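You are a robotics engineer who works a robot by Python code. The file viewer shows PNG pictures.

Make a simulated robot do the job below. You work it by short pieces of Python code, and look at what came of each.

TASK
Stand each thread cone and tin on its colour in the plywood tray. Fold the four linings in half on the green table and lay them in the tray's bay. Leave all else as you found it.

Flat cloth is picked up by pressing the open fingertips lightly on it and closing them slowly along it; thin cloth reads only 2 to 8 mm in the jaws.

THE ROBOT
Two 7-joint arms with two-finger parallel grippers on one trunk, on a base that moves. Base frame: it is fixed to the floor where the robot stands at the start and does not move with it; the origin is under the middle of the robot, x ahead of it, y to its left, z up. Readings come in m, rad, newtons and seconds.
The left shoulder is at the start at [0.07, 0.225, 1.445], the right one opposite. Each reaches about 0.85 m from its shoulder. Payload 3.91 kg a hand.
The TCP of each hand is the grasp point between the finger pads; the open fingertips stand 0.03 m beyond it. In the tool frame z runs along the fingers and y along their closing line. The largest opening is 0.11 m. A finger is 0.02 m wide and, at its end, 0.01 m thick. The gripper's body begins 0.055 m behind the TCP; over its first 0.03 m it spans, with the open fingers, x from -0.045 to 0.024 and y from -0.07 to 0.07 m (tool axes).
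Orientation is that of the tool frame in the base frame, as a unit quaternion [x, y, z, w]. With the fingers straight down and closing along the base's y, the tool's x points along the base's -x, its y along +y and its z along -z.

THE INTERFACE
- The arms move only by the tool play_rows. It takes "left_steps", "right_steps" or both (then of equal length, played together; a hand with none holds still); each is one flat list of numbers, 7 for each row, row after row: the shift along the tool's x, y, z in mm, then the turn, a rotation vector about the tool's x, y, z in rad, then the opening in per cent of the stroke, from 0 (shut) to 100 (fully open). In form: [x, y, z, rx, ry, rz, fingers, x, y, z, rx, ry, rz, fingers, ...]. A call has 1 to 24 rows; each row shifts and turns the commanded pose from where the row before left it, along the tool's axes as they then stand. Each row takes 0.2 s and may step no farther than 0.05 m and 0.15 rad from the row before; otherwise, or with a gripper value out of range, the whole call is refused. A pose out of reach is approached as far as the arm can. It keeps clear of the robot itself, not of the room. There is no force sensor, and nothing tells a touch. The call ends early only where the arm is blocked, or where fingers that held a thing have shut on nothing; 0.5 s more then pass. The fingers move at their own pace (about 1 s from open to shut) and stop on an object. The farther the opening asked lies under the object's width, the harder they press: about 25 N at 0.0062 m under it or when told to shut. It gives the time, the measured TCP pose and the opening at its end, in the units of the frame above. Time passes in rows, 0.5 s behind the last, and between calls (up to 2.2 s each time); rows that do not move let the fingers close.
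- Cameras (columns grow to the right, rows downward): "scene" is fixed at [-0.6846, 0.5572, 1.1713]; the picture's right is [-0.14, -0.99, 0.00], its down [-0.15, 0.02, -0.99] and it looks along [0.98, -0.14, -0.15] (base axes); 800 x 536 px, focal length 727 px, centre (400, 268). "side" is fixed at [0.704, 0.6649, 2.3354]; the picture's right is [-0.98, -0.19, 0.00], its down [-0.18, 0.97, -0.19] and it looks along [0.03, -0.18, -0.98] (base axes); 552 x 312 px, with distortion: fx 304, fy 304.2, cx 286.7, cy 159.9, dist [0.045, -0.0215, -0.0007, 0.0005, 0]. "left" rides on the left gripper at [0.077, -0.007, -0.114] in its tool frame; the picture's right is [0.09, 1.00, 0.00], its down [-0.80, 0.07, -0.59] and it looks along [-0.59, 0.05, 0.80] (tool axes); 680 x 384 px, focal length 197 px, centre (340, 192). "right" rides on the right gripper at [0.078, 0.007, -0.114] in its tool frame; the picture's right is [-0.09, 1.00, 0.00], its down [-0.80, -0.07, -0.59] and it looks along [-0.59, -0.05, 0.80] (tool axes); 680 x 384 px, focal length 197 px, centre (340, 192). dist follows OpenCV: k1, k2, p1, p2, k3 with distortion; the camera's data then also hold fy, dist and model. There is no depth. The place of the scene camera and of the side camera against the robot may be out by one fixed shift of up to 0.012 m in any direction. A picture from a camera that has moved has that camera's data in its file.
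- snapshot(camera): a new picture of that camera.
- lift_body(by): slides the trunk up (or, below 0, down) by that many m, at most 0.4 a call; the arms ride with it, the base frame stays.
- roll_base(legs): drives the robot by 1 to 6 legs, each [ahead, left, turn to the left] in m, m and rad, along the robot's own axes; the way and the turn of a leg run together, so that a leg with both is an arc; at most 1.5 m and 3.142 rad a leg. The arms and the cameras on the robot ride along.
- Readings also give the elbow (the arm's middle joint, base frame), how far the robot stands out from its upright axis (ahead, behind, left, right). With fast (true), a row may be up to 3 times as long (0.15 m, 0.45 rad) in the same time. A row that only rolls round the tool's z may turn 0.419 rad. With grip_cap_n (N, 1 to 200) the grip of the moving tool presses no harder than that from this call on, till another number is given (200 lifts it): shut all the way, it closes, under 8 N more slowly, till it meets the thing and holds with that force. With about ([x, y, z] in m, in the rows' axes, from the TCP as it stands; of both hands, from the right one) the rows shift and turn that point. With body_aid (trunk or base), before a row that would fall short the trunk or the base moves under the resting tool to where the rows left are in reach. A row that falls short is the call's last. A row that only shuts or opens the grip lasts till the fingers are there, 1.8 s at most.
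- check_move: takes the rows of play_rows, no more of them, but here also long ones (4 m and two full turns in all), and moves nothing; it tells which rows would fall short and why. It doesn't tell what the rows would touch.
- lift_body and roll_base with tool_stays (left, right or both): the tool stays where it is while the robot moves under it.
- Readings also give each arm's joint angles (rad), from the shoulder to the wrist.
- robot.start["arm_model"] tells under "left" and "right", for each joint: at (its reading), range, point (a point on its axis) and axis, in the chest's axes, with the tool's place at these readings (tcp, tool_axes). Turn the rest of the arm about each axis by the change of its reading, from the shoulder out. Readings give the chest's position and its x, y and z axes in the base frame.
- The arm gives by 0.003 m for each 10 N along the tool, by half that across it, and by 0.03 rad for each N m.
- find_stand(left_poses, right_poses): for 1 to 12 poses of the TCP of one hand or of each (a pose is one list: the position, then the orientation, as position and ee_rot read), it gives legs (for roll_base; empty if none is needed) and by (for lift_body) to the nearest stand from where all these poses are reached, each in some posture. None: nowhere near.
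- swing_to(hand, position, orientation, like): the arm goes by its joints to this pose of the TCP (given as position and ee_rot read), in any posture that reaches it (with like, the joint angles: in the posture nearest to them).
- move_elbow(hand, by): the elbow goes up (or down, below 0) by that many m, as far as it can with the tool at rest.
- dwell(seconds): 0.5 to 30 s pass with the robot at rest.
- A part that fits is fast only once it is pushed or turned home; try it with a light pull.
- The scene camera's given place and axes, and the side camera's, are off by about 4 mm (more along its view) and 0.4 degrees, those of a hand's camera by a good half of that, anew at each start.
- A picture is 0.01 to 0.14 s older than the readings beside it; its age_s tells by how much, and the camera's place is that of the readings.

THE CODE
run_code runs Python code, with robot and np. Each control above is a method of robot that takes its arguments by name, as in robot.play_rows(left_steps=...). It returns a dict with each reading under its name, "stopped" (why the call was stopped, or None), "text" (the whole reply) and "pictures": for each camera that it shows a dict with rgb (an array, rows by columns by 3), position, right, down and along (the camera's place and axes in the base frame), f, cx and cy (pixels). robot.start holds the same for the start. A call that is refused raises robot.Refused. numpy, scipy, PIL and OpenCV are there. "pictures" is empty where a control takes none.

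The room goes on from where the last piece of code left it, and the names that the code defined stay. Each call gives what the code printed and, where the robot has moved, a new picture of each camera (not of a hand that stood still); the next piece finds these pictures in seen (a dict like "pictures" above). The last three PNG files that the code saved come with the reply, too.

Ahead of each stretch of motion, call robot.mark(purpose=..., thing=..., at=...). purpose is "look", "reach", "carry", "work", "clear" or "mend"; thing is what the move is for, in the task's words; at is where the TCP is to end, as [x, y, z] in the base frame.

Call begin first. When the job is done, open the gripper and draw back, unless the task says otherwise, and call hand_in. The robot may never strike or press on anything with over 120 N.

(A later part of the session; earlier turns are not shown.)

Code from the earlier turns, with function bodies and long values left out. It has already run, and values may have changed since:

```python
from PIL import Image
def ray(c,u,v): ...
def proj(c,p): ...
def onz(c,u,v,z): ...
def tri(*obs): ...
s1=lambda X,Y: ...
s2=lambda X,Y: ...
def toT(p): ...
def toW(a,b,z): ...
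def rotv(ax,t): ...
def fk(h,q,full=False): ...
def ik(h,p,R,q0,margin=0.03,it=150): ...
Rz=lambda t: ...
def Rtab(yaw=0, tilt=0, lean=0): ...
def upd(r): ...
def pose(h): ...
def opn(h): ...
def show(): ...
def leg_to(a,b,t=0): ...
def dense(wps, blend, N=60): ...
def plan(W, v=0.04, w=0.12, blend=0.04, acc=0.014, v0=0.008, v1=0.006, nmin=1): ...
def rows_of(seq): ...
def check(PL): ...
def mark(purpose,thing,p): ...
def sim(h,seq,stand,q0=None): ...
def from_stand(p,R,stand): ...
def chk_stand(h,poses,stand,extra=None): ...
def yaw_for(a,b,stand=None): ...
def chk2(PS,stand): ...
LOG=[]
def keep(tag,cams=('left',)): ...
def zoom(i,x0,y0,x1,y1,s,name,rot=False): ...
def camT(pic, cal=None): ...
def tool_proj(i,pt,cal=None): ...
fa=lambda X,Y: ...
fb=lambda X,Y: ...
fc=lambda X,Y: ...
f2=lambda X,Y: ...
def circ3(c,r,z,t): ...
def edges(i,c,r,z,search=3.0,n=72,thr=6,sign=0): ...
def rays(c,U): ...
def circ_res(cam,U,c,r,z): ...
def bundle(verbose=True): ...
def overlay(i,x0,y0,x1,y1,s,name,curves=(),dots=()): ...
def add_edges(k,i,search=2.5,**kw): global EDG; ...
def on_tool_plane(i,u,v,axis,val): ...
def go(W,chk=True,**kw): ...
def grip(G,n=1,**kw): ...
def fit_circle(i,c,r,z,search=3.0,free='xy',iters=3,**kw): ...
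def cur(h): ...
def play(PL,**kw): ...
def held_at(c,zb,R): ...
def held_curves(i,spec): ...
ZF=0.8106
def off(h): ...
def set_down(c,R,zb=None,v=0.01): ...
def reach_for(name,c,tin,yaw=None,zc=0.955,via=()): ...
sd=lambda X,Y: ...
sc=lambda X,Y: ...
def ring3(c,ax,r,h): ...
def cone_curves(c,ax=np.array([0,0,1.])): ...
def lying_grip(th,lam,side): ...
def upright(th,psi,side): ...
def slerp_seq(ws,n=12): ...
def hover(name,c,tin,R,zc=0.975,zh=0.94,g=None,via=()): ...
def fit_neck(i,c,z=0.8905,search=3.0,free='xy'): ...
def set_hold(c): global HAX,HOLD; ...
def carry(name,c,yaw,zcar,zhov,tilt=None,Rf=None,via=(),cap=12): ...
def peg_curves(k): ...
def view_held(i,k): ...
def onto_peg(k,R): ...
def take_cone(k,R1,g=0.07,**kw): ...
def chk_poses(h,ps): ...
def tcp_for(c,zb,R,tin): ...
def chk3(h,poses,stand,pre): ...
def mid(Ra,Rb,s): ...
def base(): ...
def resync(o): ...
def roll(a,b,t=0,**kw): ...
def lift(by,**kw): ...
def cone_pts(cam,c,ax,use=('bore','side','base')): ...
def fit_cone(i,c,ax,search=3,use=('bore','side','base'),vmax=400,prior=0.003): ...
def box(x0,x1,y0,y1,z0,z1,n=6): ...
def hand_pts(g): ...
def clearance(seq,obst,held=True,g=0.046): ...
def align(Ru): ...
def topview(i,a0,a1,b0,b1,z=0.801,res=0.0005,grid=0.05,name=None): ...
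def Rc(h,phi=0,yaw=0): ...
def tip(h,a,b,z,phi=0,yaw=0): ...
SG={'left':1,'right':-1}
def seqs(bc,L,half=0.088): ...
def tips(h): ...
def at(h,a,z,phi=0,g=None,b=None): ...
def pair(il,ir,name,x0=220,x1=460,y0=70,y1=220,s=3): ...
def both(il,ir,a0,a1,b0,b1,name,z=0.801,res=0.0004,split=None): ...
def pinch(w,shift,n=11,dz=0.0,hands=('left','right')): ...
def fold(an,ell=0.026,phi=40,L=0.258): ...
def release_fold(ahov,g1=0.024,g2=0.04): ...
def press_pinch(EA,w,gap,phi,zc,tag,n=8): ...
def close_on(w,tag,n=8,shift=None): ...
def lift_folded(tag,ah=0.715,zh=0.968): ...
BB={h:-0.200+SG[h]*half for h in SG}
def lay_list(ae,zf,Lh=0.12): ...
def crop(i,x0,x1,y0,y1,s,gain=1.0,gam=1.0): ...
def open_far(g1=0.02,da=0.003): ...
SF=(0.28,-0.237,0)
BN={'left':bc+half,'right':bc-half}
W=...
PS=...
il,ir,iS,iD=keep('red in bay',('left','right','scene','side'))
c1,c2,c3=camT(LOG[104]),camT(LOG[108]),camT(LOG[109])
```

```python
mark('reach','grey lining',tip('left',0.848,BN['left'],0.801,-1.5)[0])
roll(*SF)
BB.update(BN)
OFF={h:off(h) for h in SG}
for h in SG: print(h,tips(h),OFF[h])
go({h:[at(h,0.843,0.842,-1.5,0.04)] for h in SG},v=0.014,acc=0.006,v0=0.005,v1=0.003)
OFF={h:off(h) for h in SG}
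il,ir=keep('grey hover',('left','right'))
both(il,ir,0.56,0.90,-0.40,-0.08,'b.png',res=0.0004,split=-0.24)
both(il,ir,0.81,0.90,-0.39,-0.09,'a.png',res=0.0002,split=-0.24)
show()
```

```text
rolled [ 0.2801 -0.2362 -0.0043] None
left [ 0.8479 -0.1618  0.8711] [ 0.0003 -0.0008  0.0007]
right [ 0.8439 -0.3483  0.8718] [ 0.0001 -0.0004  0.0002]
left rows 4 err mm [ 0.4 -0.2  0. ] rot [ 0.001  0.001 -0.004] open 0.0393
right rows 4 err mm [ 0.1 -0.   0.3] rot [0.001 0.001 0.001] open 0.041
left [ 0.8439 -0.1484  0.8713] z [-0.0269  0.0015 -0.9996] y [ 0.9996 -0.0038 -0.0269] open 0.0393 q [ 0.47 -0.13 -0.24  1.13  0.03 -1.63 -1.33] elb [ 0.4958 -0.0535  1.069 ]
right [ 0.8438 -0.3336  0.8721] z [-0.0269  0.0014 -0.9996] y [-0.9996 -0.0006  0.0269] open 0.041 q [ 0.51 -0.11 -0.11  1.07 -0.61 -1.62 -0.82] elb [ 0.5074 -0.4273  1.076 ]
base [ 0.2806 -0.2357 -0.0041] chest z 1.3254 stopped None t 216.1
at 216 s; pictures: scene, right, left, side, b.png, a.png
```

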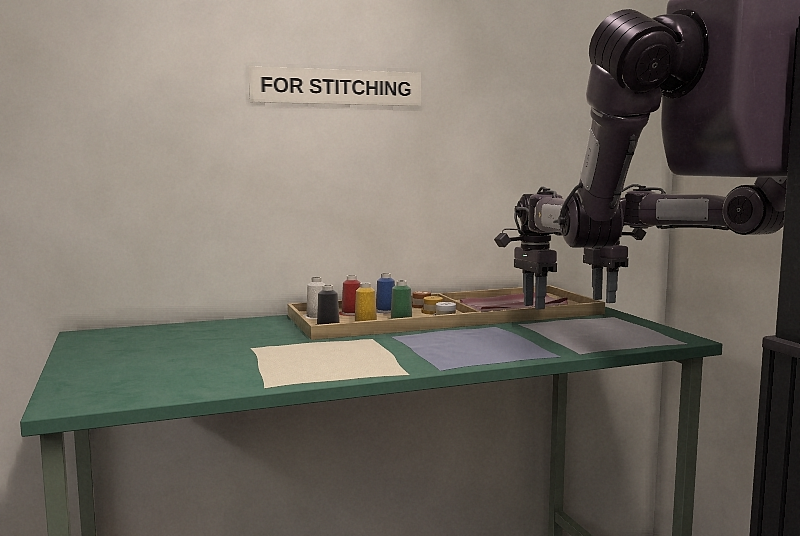

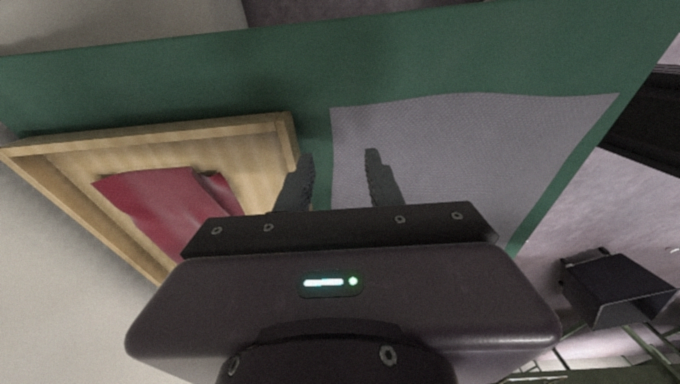

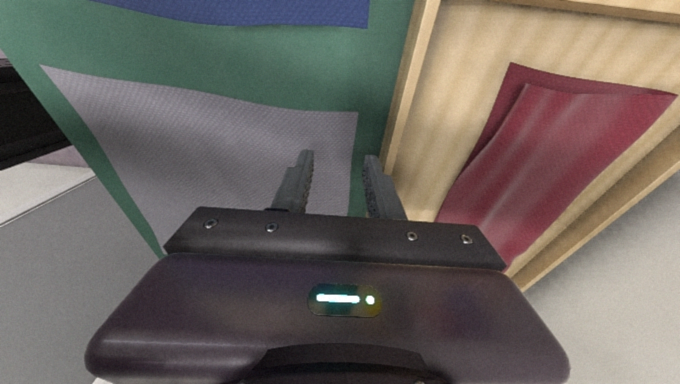

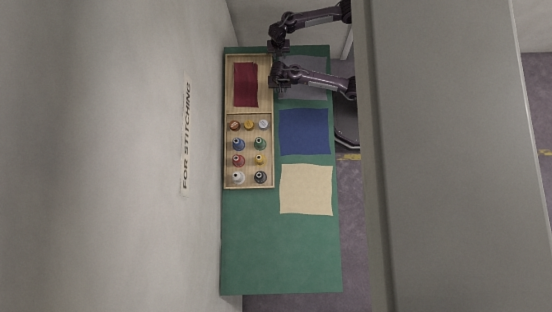

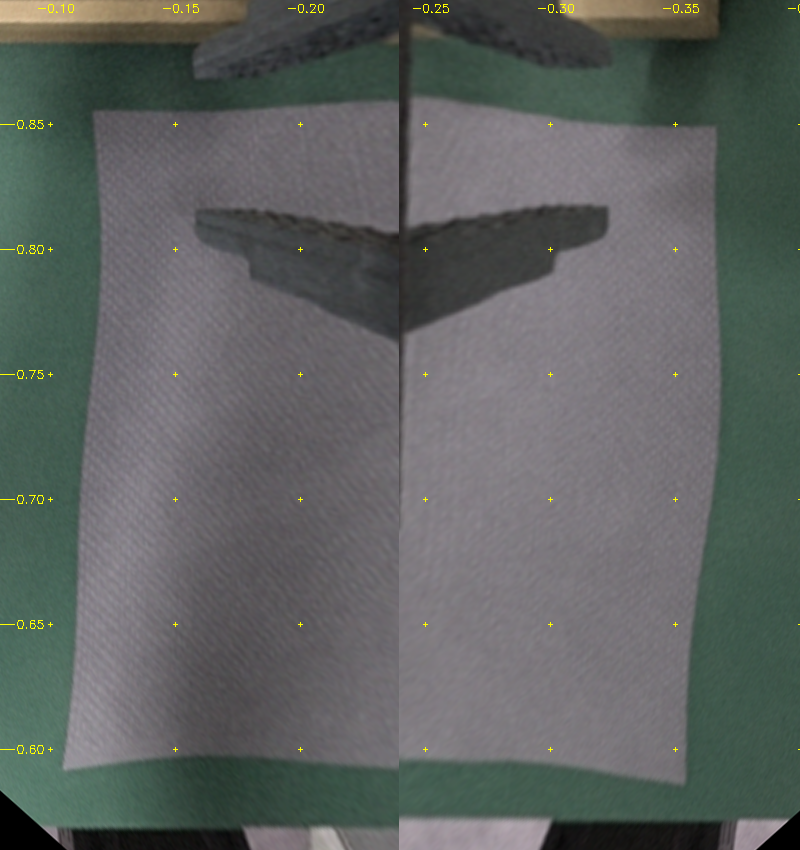

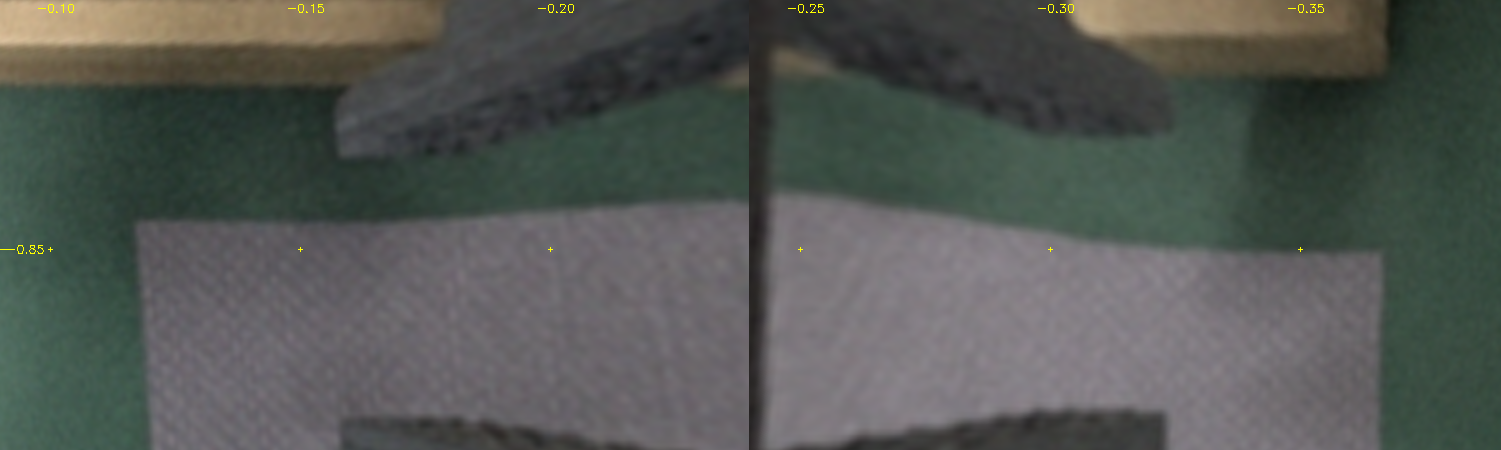

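```python
BB.update(left=-0.1502,right=-0.3335)
EA={'left':0.8555,'right':0.8497}
press_pinch(EA,0.032,0.007,-1.5,0.7993,'grey lining')
```

```text
left rows 5 err mm [ 0.1 -0.8  1.7] rot [0.002 0.001 0.005] open 0.0323
right rows 5 err mm [ 0.5 -0.5  1.8] rot [-0.001  0.001  0.001] open 0.0321
left pressed [ 0.8461 -0.1507  0.8009] [-0.4 -0.6  1.6] 0.0323
right pressed [ 0.8411 -0.3341  0.8007] [ 0.4 -0.5  1.4] 0.0321
at 217 s; pictures: scene, right, left, side, b.png
```

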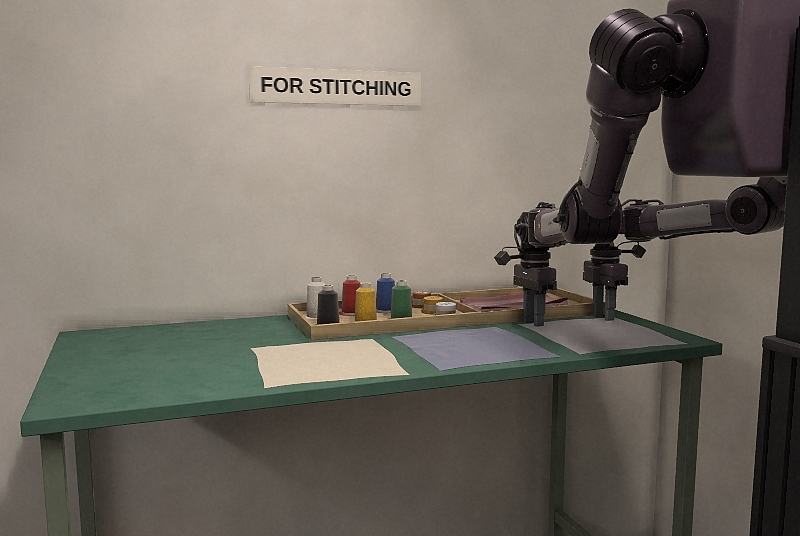

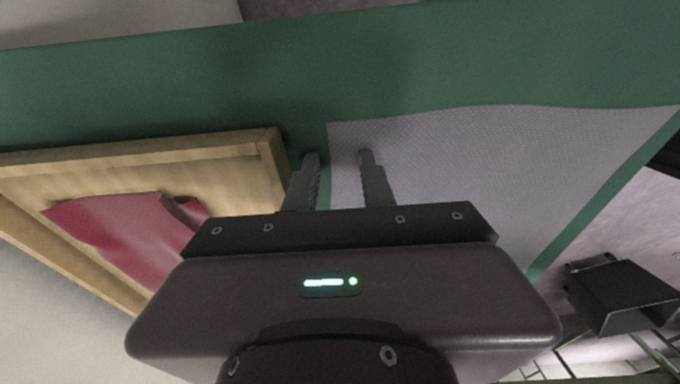

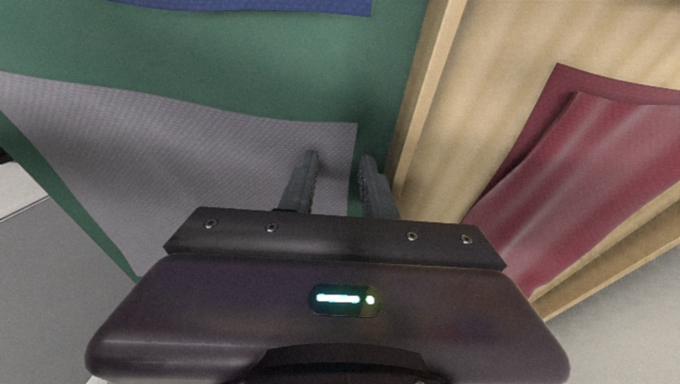

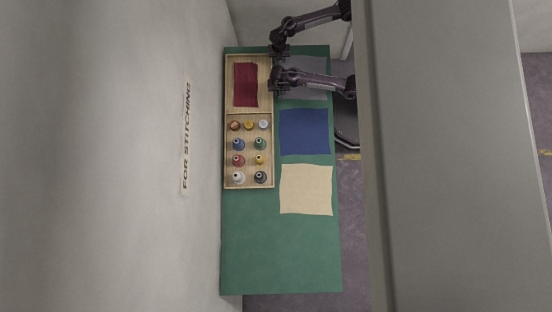

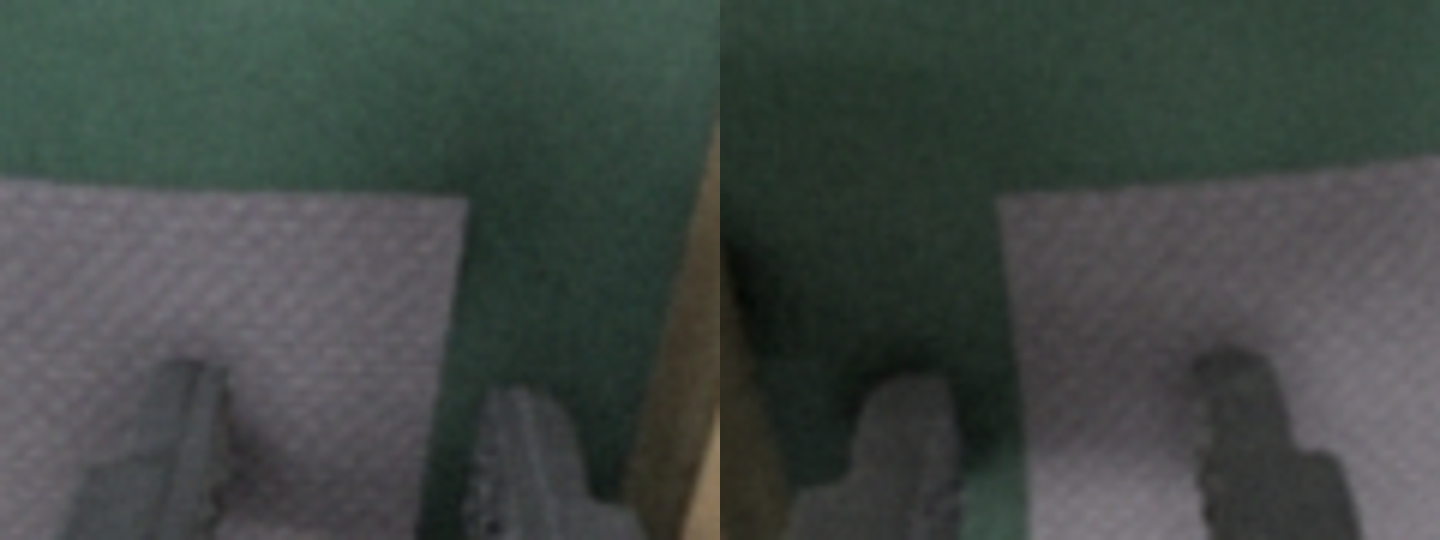

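```python
mark('work','grey lining',tip('left',0.833,BB['left'],0.801,-1.5)[0])
il,ir=close_on(0.032,'grey lining')
```

```text
left rows 10 err mm [ 0.9 -0.8  2. ] rot [-0.004 -0.002  0.003] open 0.0021
right rows 10 err mm [ 2.4 -0.1  2.5] rot [ 0.006 -0.008 -0.001] open 0.0021
left pinched [ 0.834  -0.1509  0.8012] [ 0.5 -0.6  1.9] 0.0021
right pinched [ 0.8302 -0.3334  0.8014] [ 2.2 -0.1  2.1] 0.0021
at 220 s; pictures: scene, right, left, side, a.png
```

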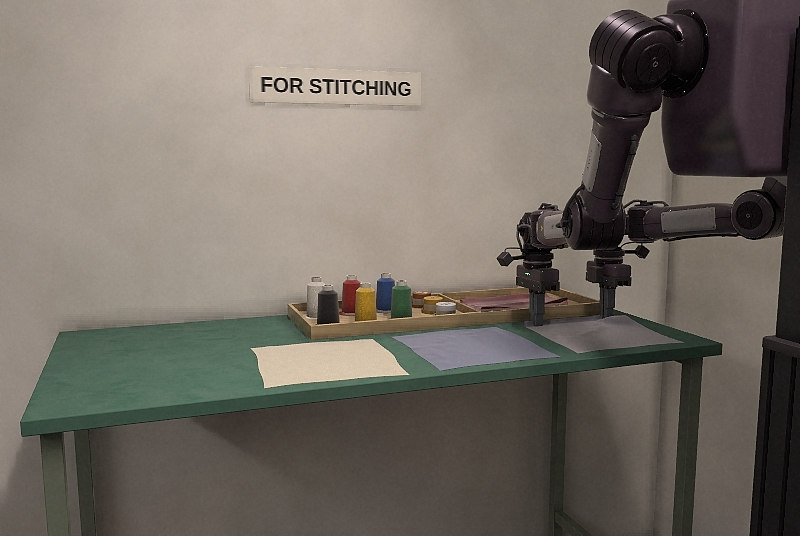

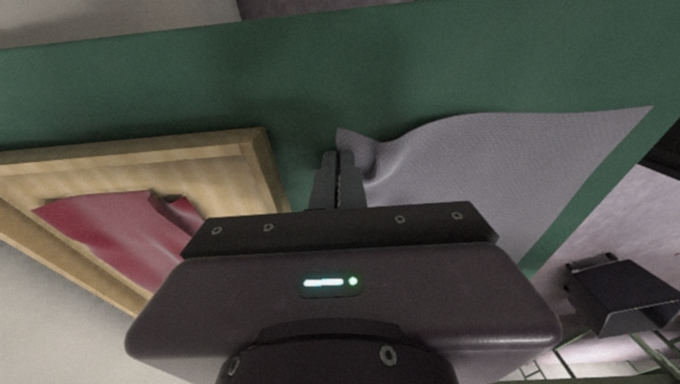

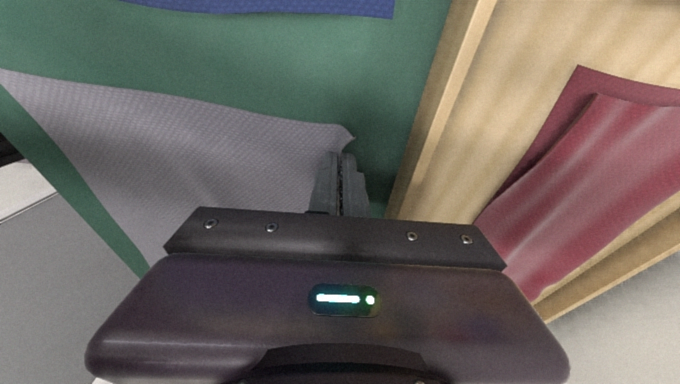

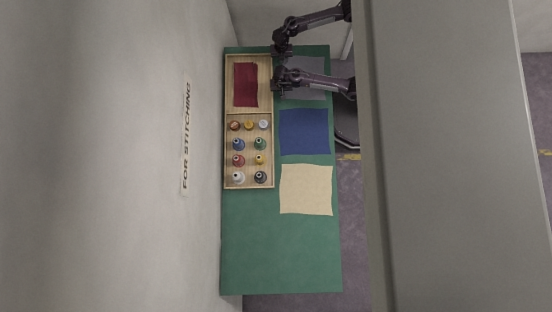

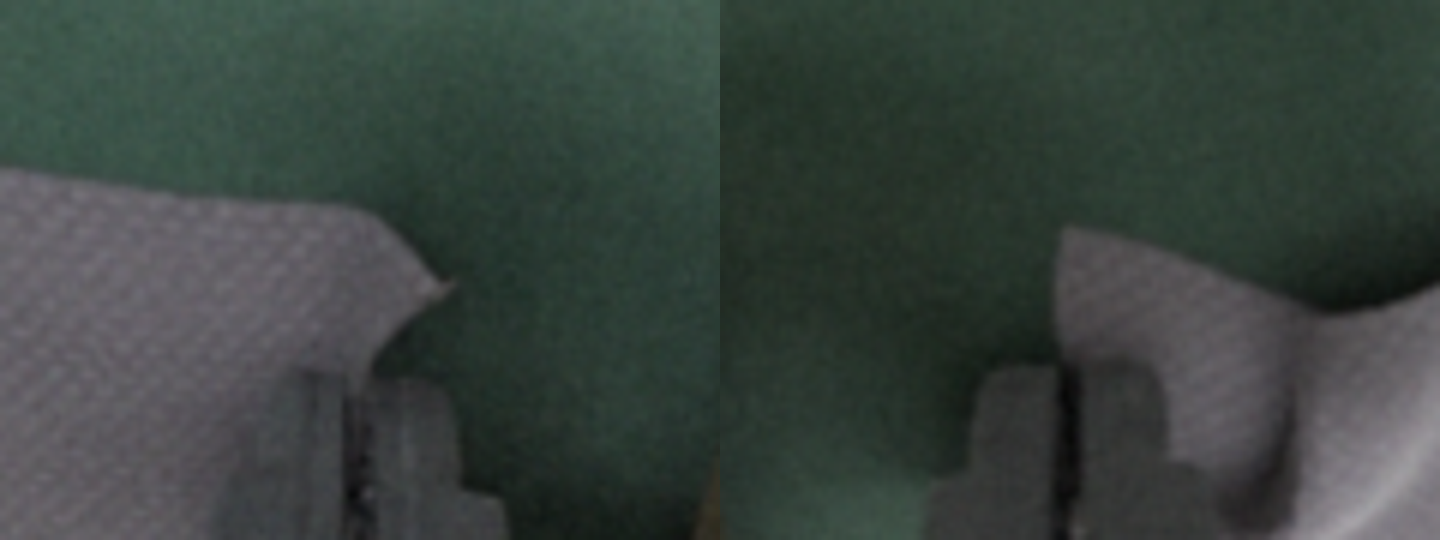

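```python
def fold_pts(an,ell,db=0,phi=40,L=0.262):
    W={}
    for h in SG:
        ac_=an[h]+L/2;r=L/2-ell[h];b=BB[h]
        W[h]=[at(h,ac_+0.62*r,0.801+0.58*r,8,b=b+0.2*db),at(h,ac_,0.801+0.88*r,19,b=b+0.5*db),at(h,ac_-0.62*r,0.801+0.56*r,31,b=b+0.85*db),at(h,an[h]+ell[h]+0.002,0.819,phi,b=b+db)]
    return W
AN={'left':0.594,'right':0.5885};ELL={'left':0.028,'right':0.012}
mark('work','grey lining',tip('left',0.624,BB['left']+0.012,0.819,40)[0])
W=fold_pts(AN,ELL,0.0123)
go({h:[at(h,tips(h)[0]-0.005,0.822,0),W[h][0]] for h in SG},v=[0.012,0.018],blend=0.02,acc=0.006,v0=0.004,v1=0.005)
il,ir,iS=keep('grey lifted',('left','right','scene'))
pair(il,ir,'a.png',240,440,70,220,4)
Image.fromarray(crop(iS,500,700,270,365,7,1.6,0.8)).save('c.png')
for h in SG: print(h,tips(h),opn(h))
```

```text
left rows 7 err mm [-0.1 -0.6  0.8] rot [-0.003  0.     0.001] open 0.0021
right rows 7 err mm [ 0.1 -0.3  0.7] rot [ 0.001 -0.001  0.001] open 0.0021
left [ 0.7884 -0.1482  0.8615] 0.0021
right [ 0.7933 -0.3313  0.8704] 0.0021
at 222 s; pictures: scene, right, left, side, a.png, c.png
```

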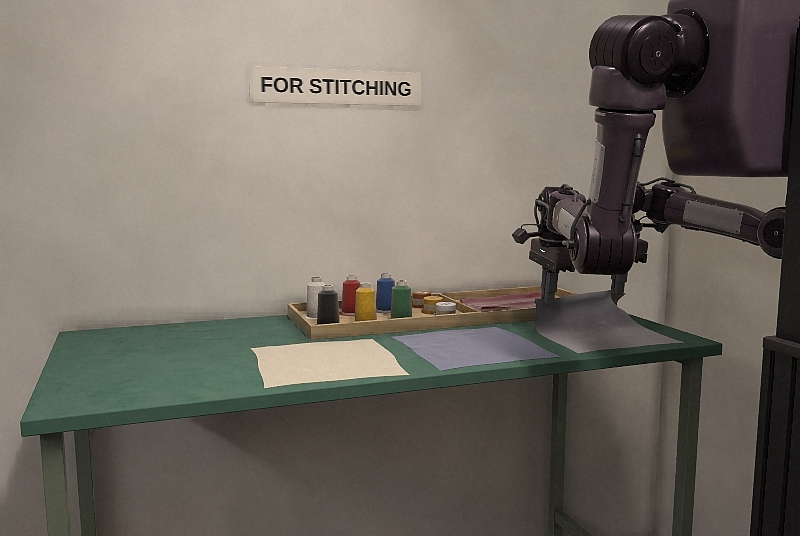

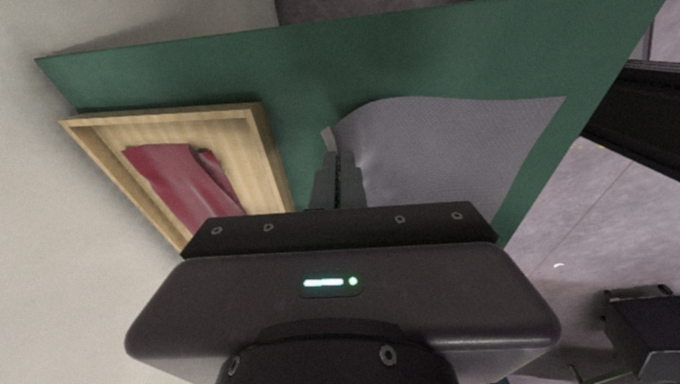

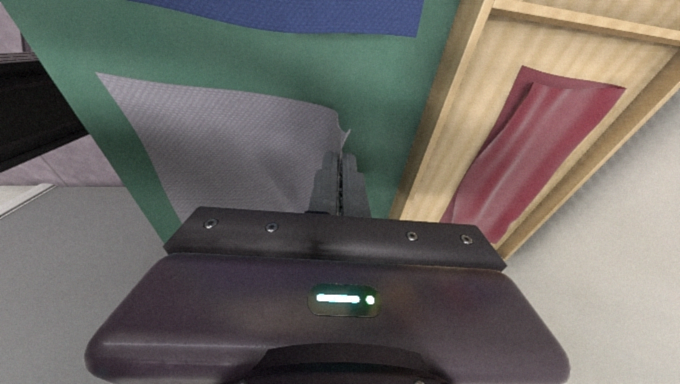

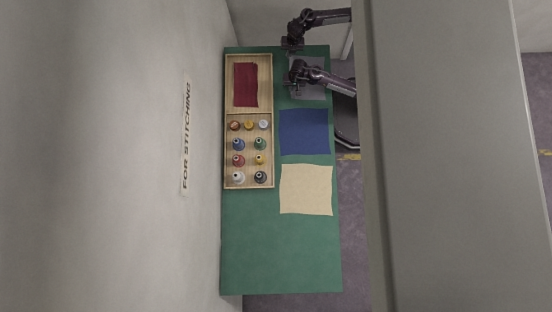

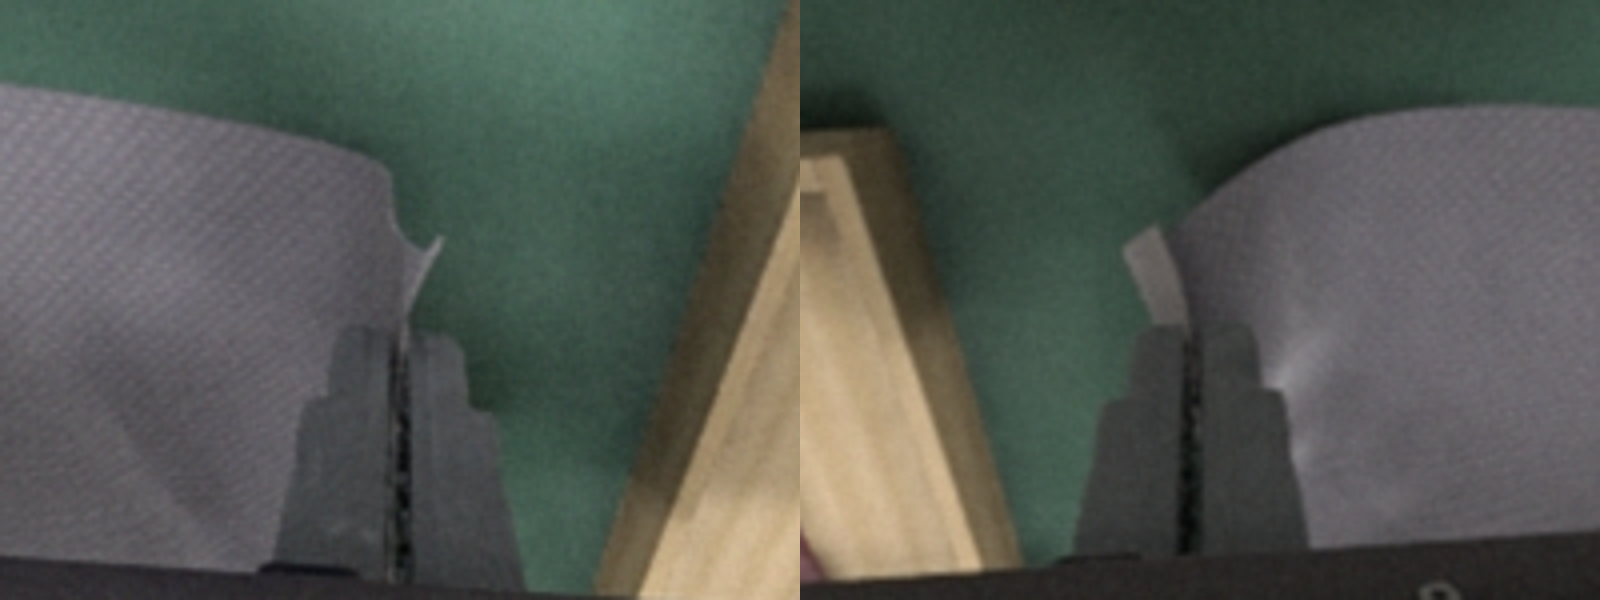

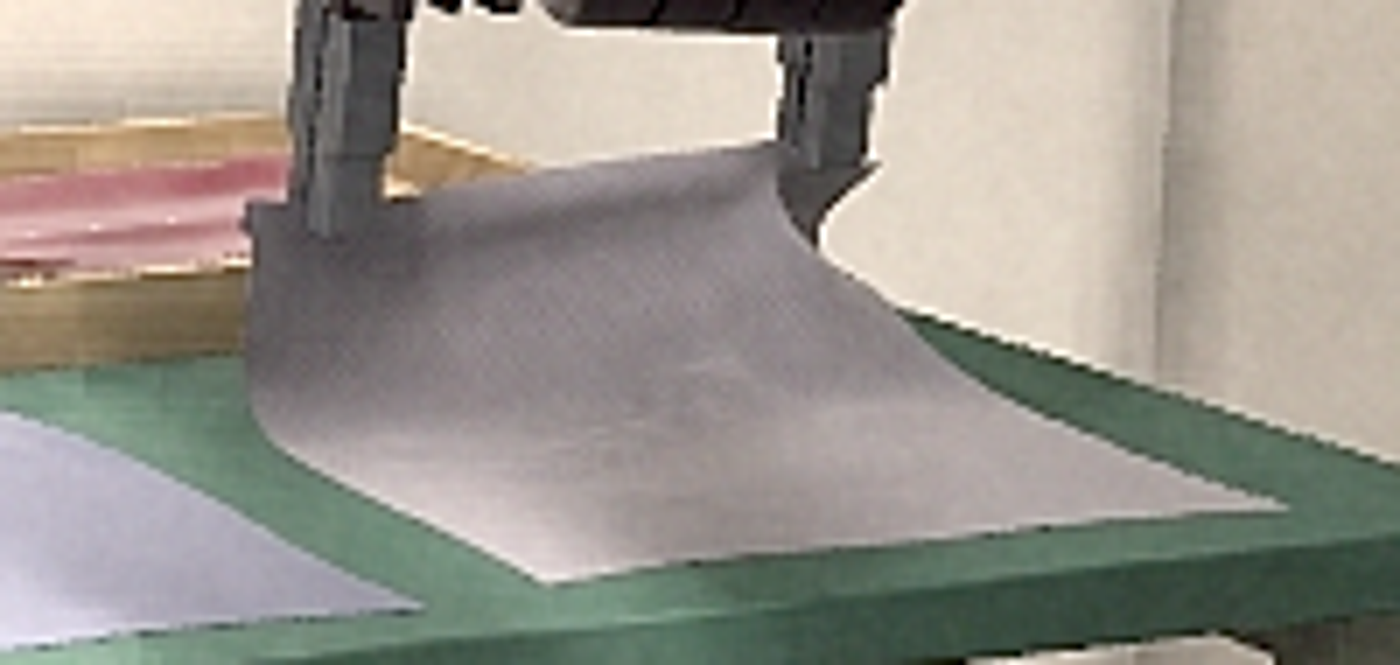

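```python
W2={h:W[h][1:3]+[at(h,AN[h]+ELL[h]+0.008,0.834,39,b=BB[h]+0.0123)] for h in SG}
go(W2,v=[0.02,0.02,0.015],blend=0.03,acc=0.006,v0=0.005,v1=0.004)
il,ir,iS=keep('grey over',('left','right','scene'))
pair(il,ir,'a.png',220,460,50,220,4)
Image.fromarray(crop(iS,520,720,280,375,7,1.6,0.8)).save('c.png')
both(il,ir,0.55,0.78,-0.40,-0.08,'b.png',res=0.0003,split=-0.24)
show()
```

```text
left rows 14 err mm [ 0.3 -0.3  0.7] rot [-0.003  0.001 -0.003] open 0.0021
right rows 14 err mm [0.  0.4 0.3] rot [-0.002 -0.002  0.002] open 0.0021
left [ 0.611  -0.1379  0.858 ] z [ 0.6285 -0.0043 -0.7778] y [ 0.7778 -0.0001  0.6285] open 0.0021 q [ 0.34  0.72 -1.69  2.01  1.08 -1.1  -0.93] elb [0.4244 0.1705 1.099 ]
right [ 0.5895 -0.3208  0.8573] z [ 0.631  -0.0005 -0.7758] y [-0.7758 -0.0032 -0.631 ] open 0.0021 q [ 1.12  0.53 -2.4   2.08  0.35 -1.4   0.34] elb [ 0.5751 -0.6025  1.196 ]
base [ 0.278  -0.2358 -0.0041] chest z 1.3251 stopped None t 225.5
at 226 s; pictures: scene, right, left, side, a.png, c.png, b.png
```

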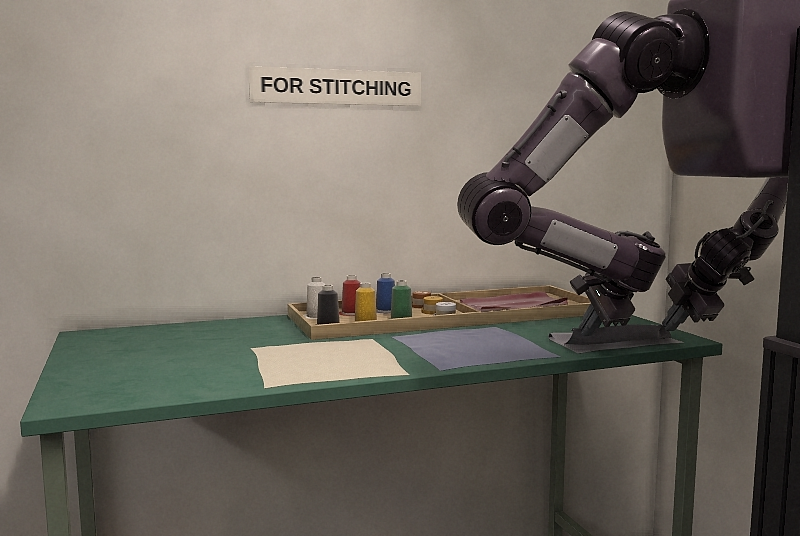

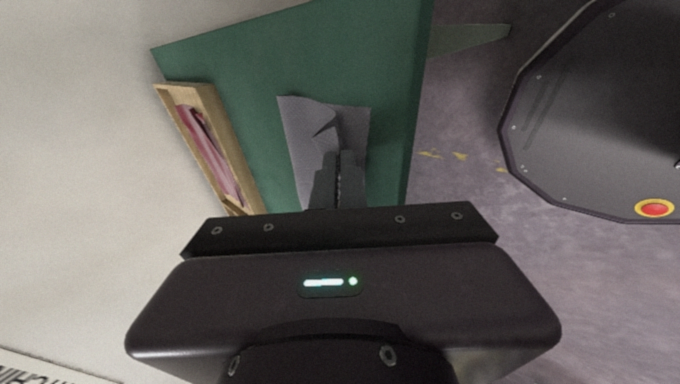

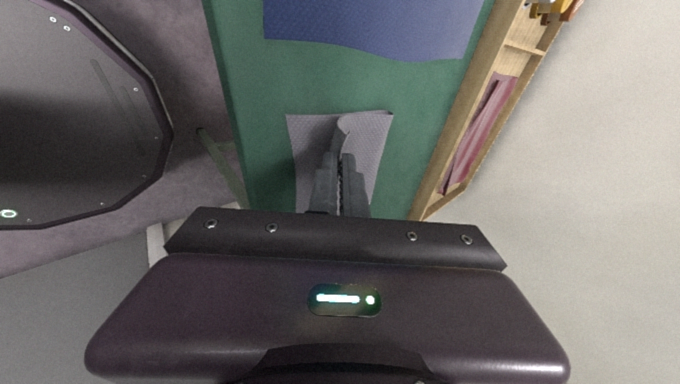

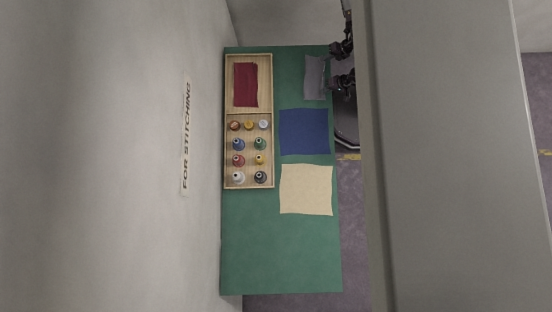

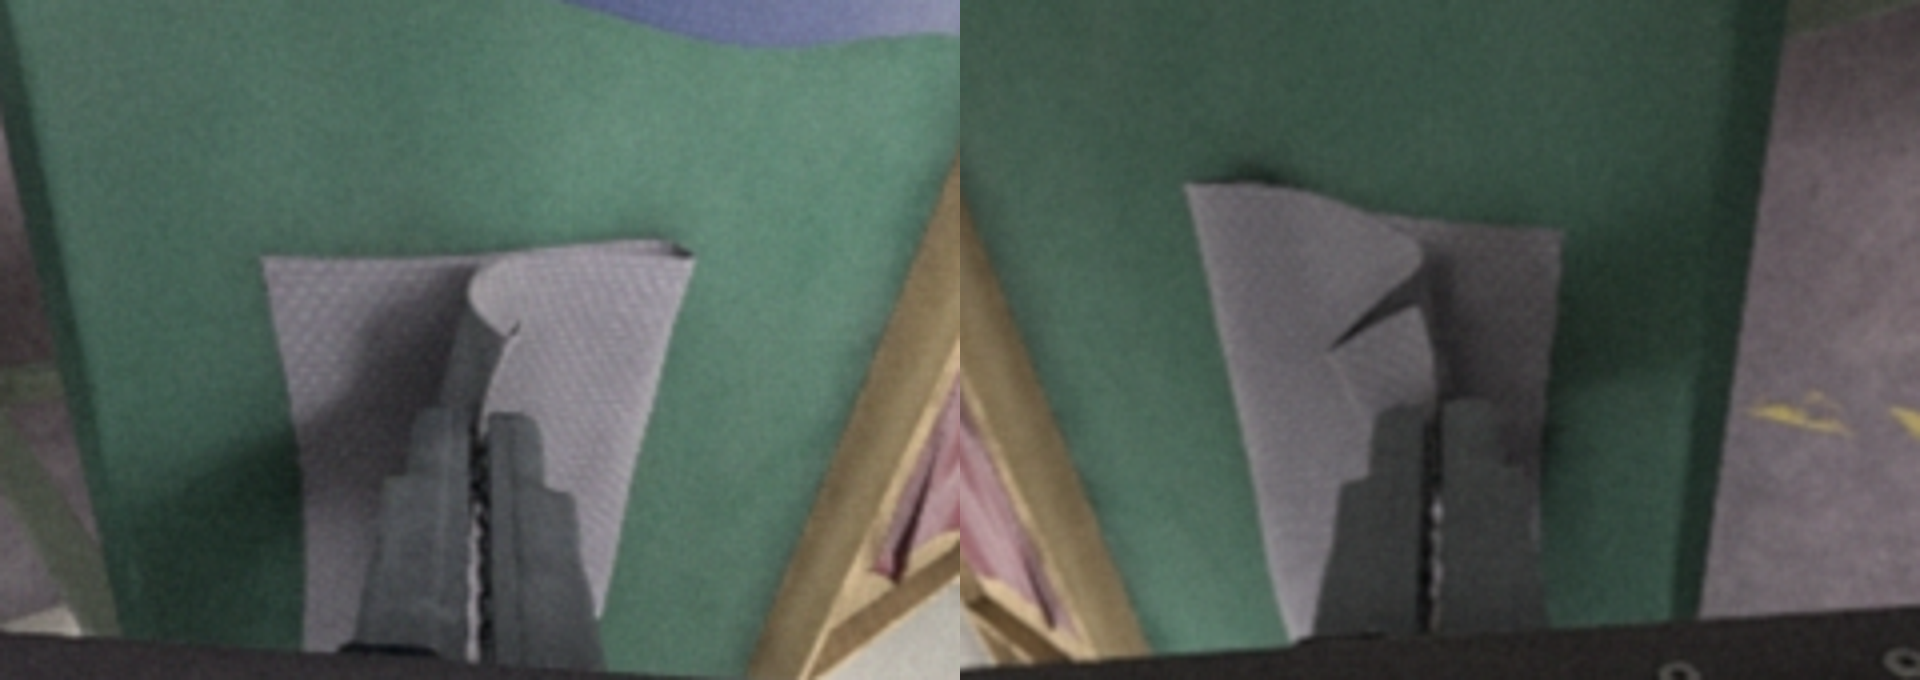

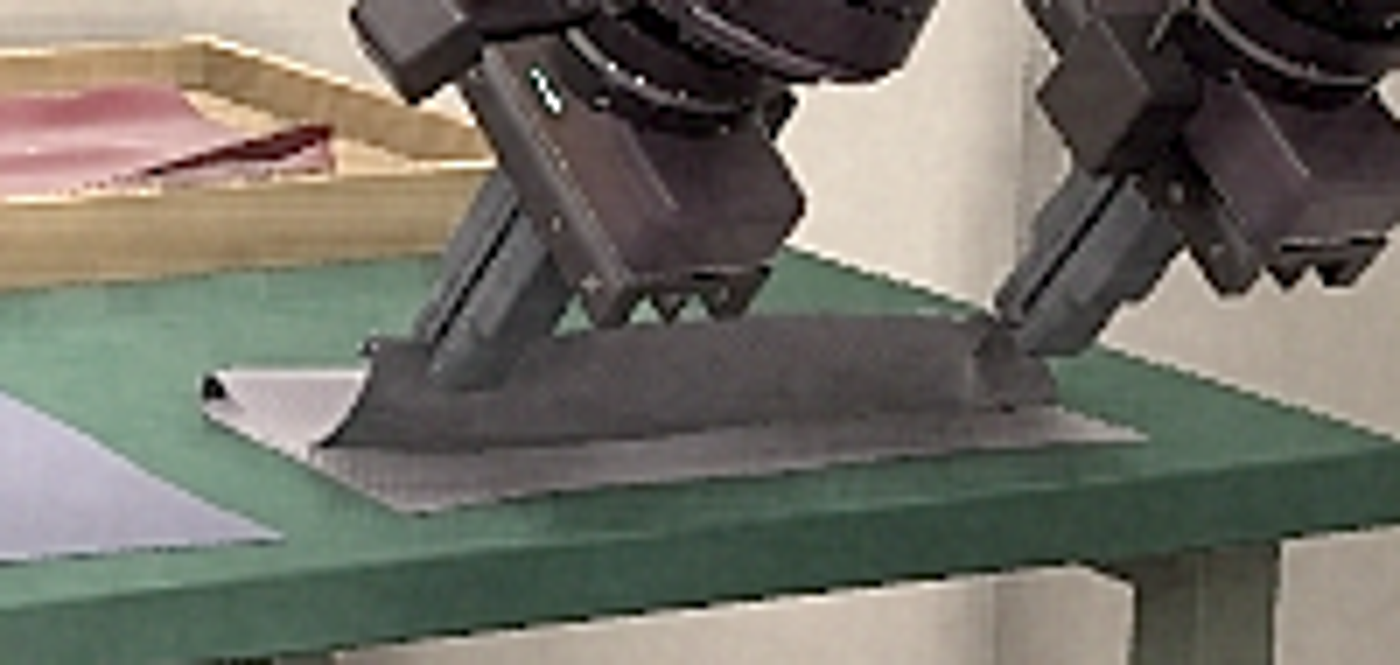

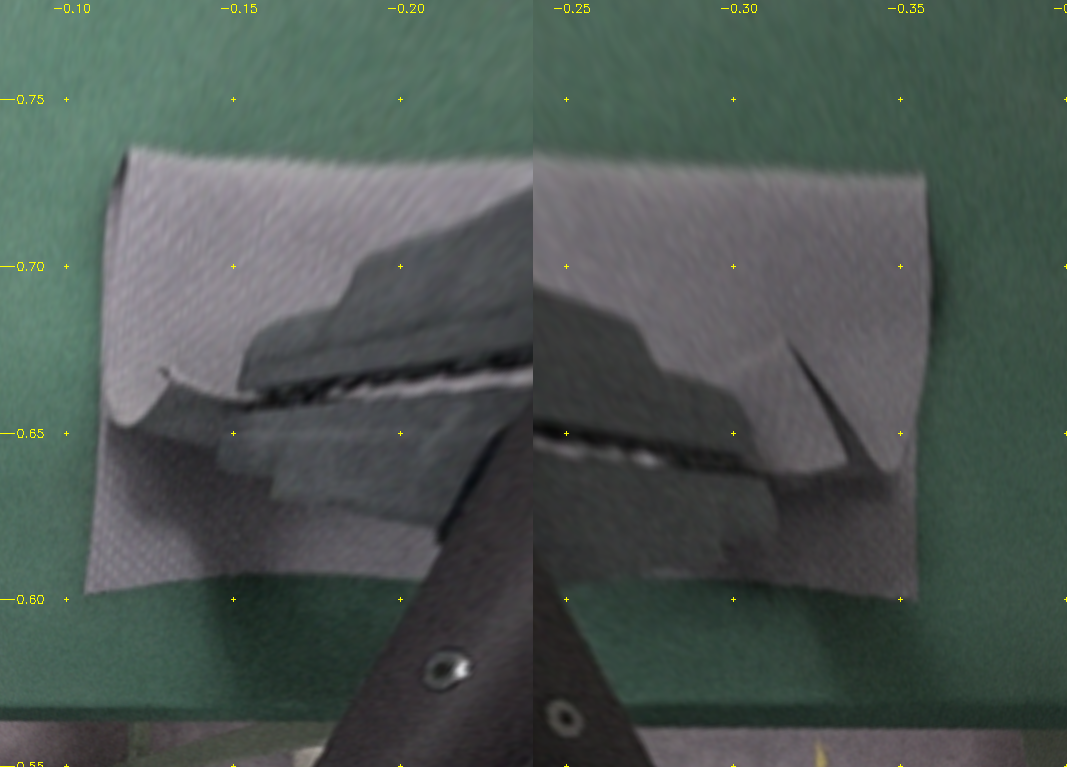

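```python
for h in SG: BB[h]+=0.0123
go({'left':[at('left',0.6235,0.818,40)],'right':[at('right',0.602,0.818,40,b=BB['right']-0.002)]},v=0.008,acc=0.004,v0=0.004,v1=0.003)
il,ir,iS=keep('grey down',('left','right','scene'))
pair(il,ir,'a.png',240,440,70,220,4)
Image.fromarray(crop(iS,520,720,280,375,7,1.6,0.8)).save('c.png')
both(il,ir,0.55,0.78,-0.40,-0.08,'b.png',res=0.0003,split=-0.24)
```

```text
left rows 3 err mm [-0.1 -0.5  0.7] rot [-0.004  0.004 -0.004] open 0.0021
right rows 3 err mm [-0.2  0.2  0.8] rot [ 0.006 -0.004  0.006] open 0.0021
at 227 s; pictures: scene, right, left, side, a.png, c.png, b.png
```

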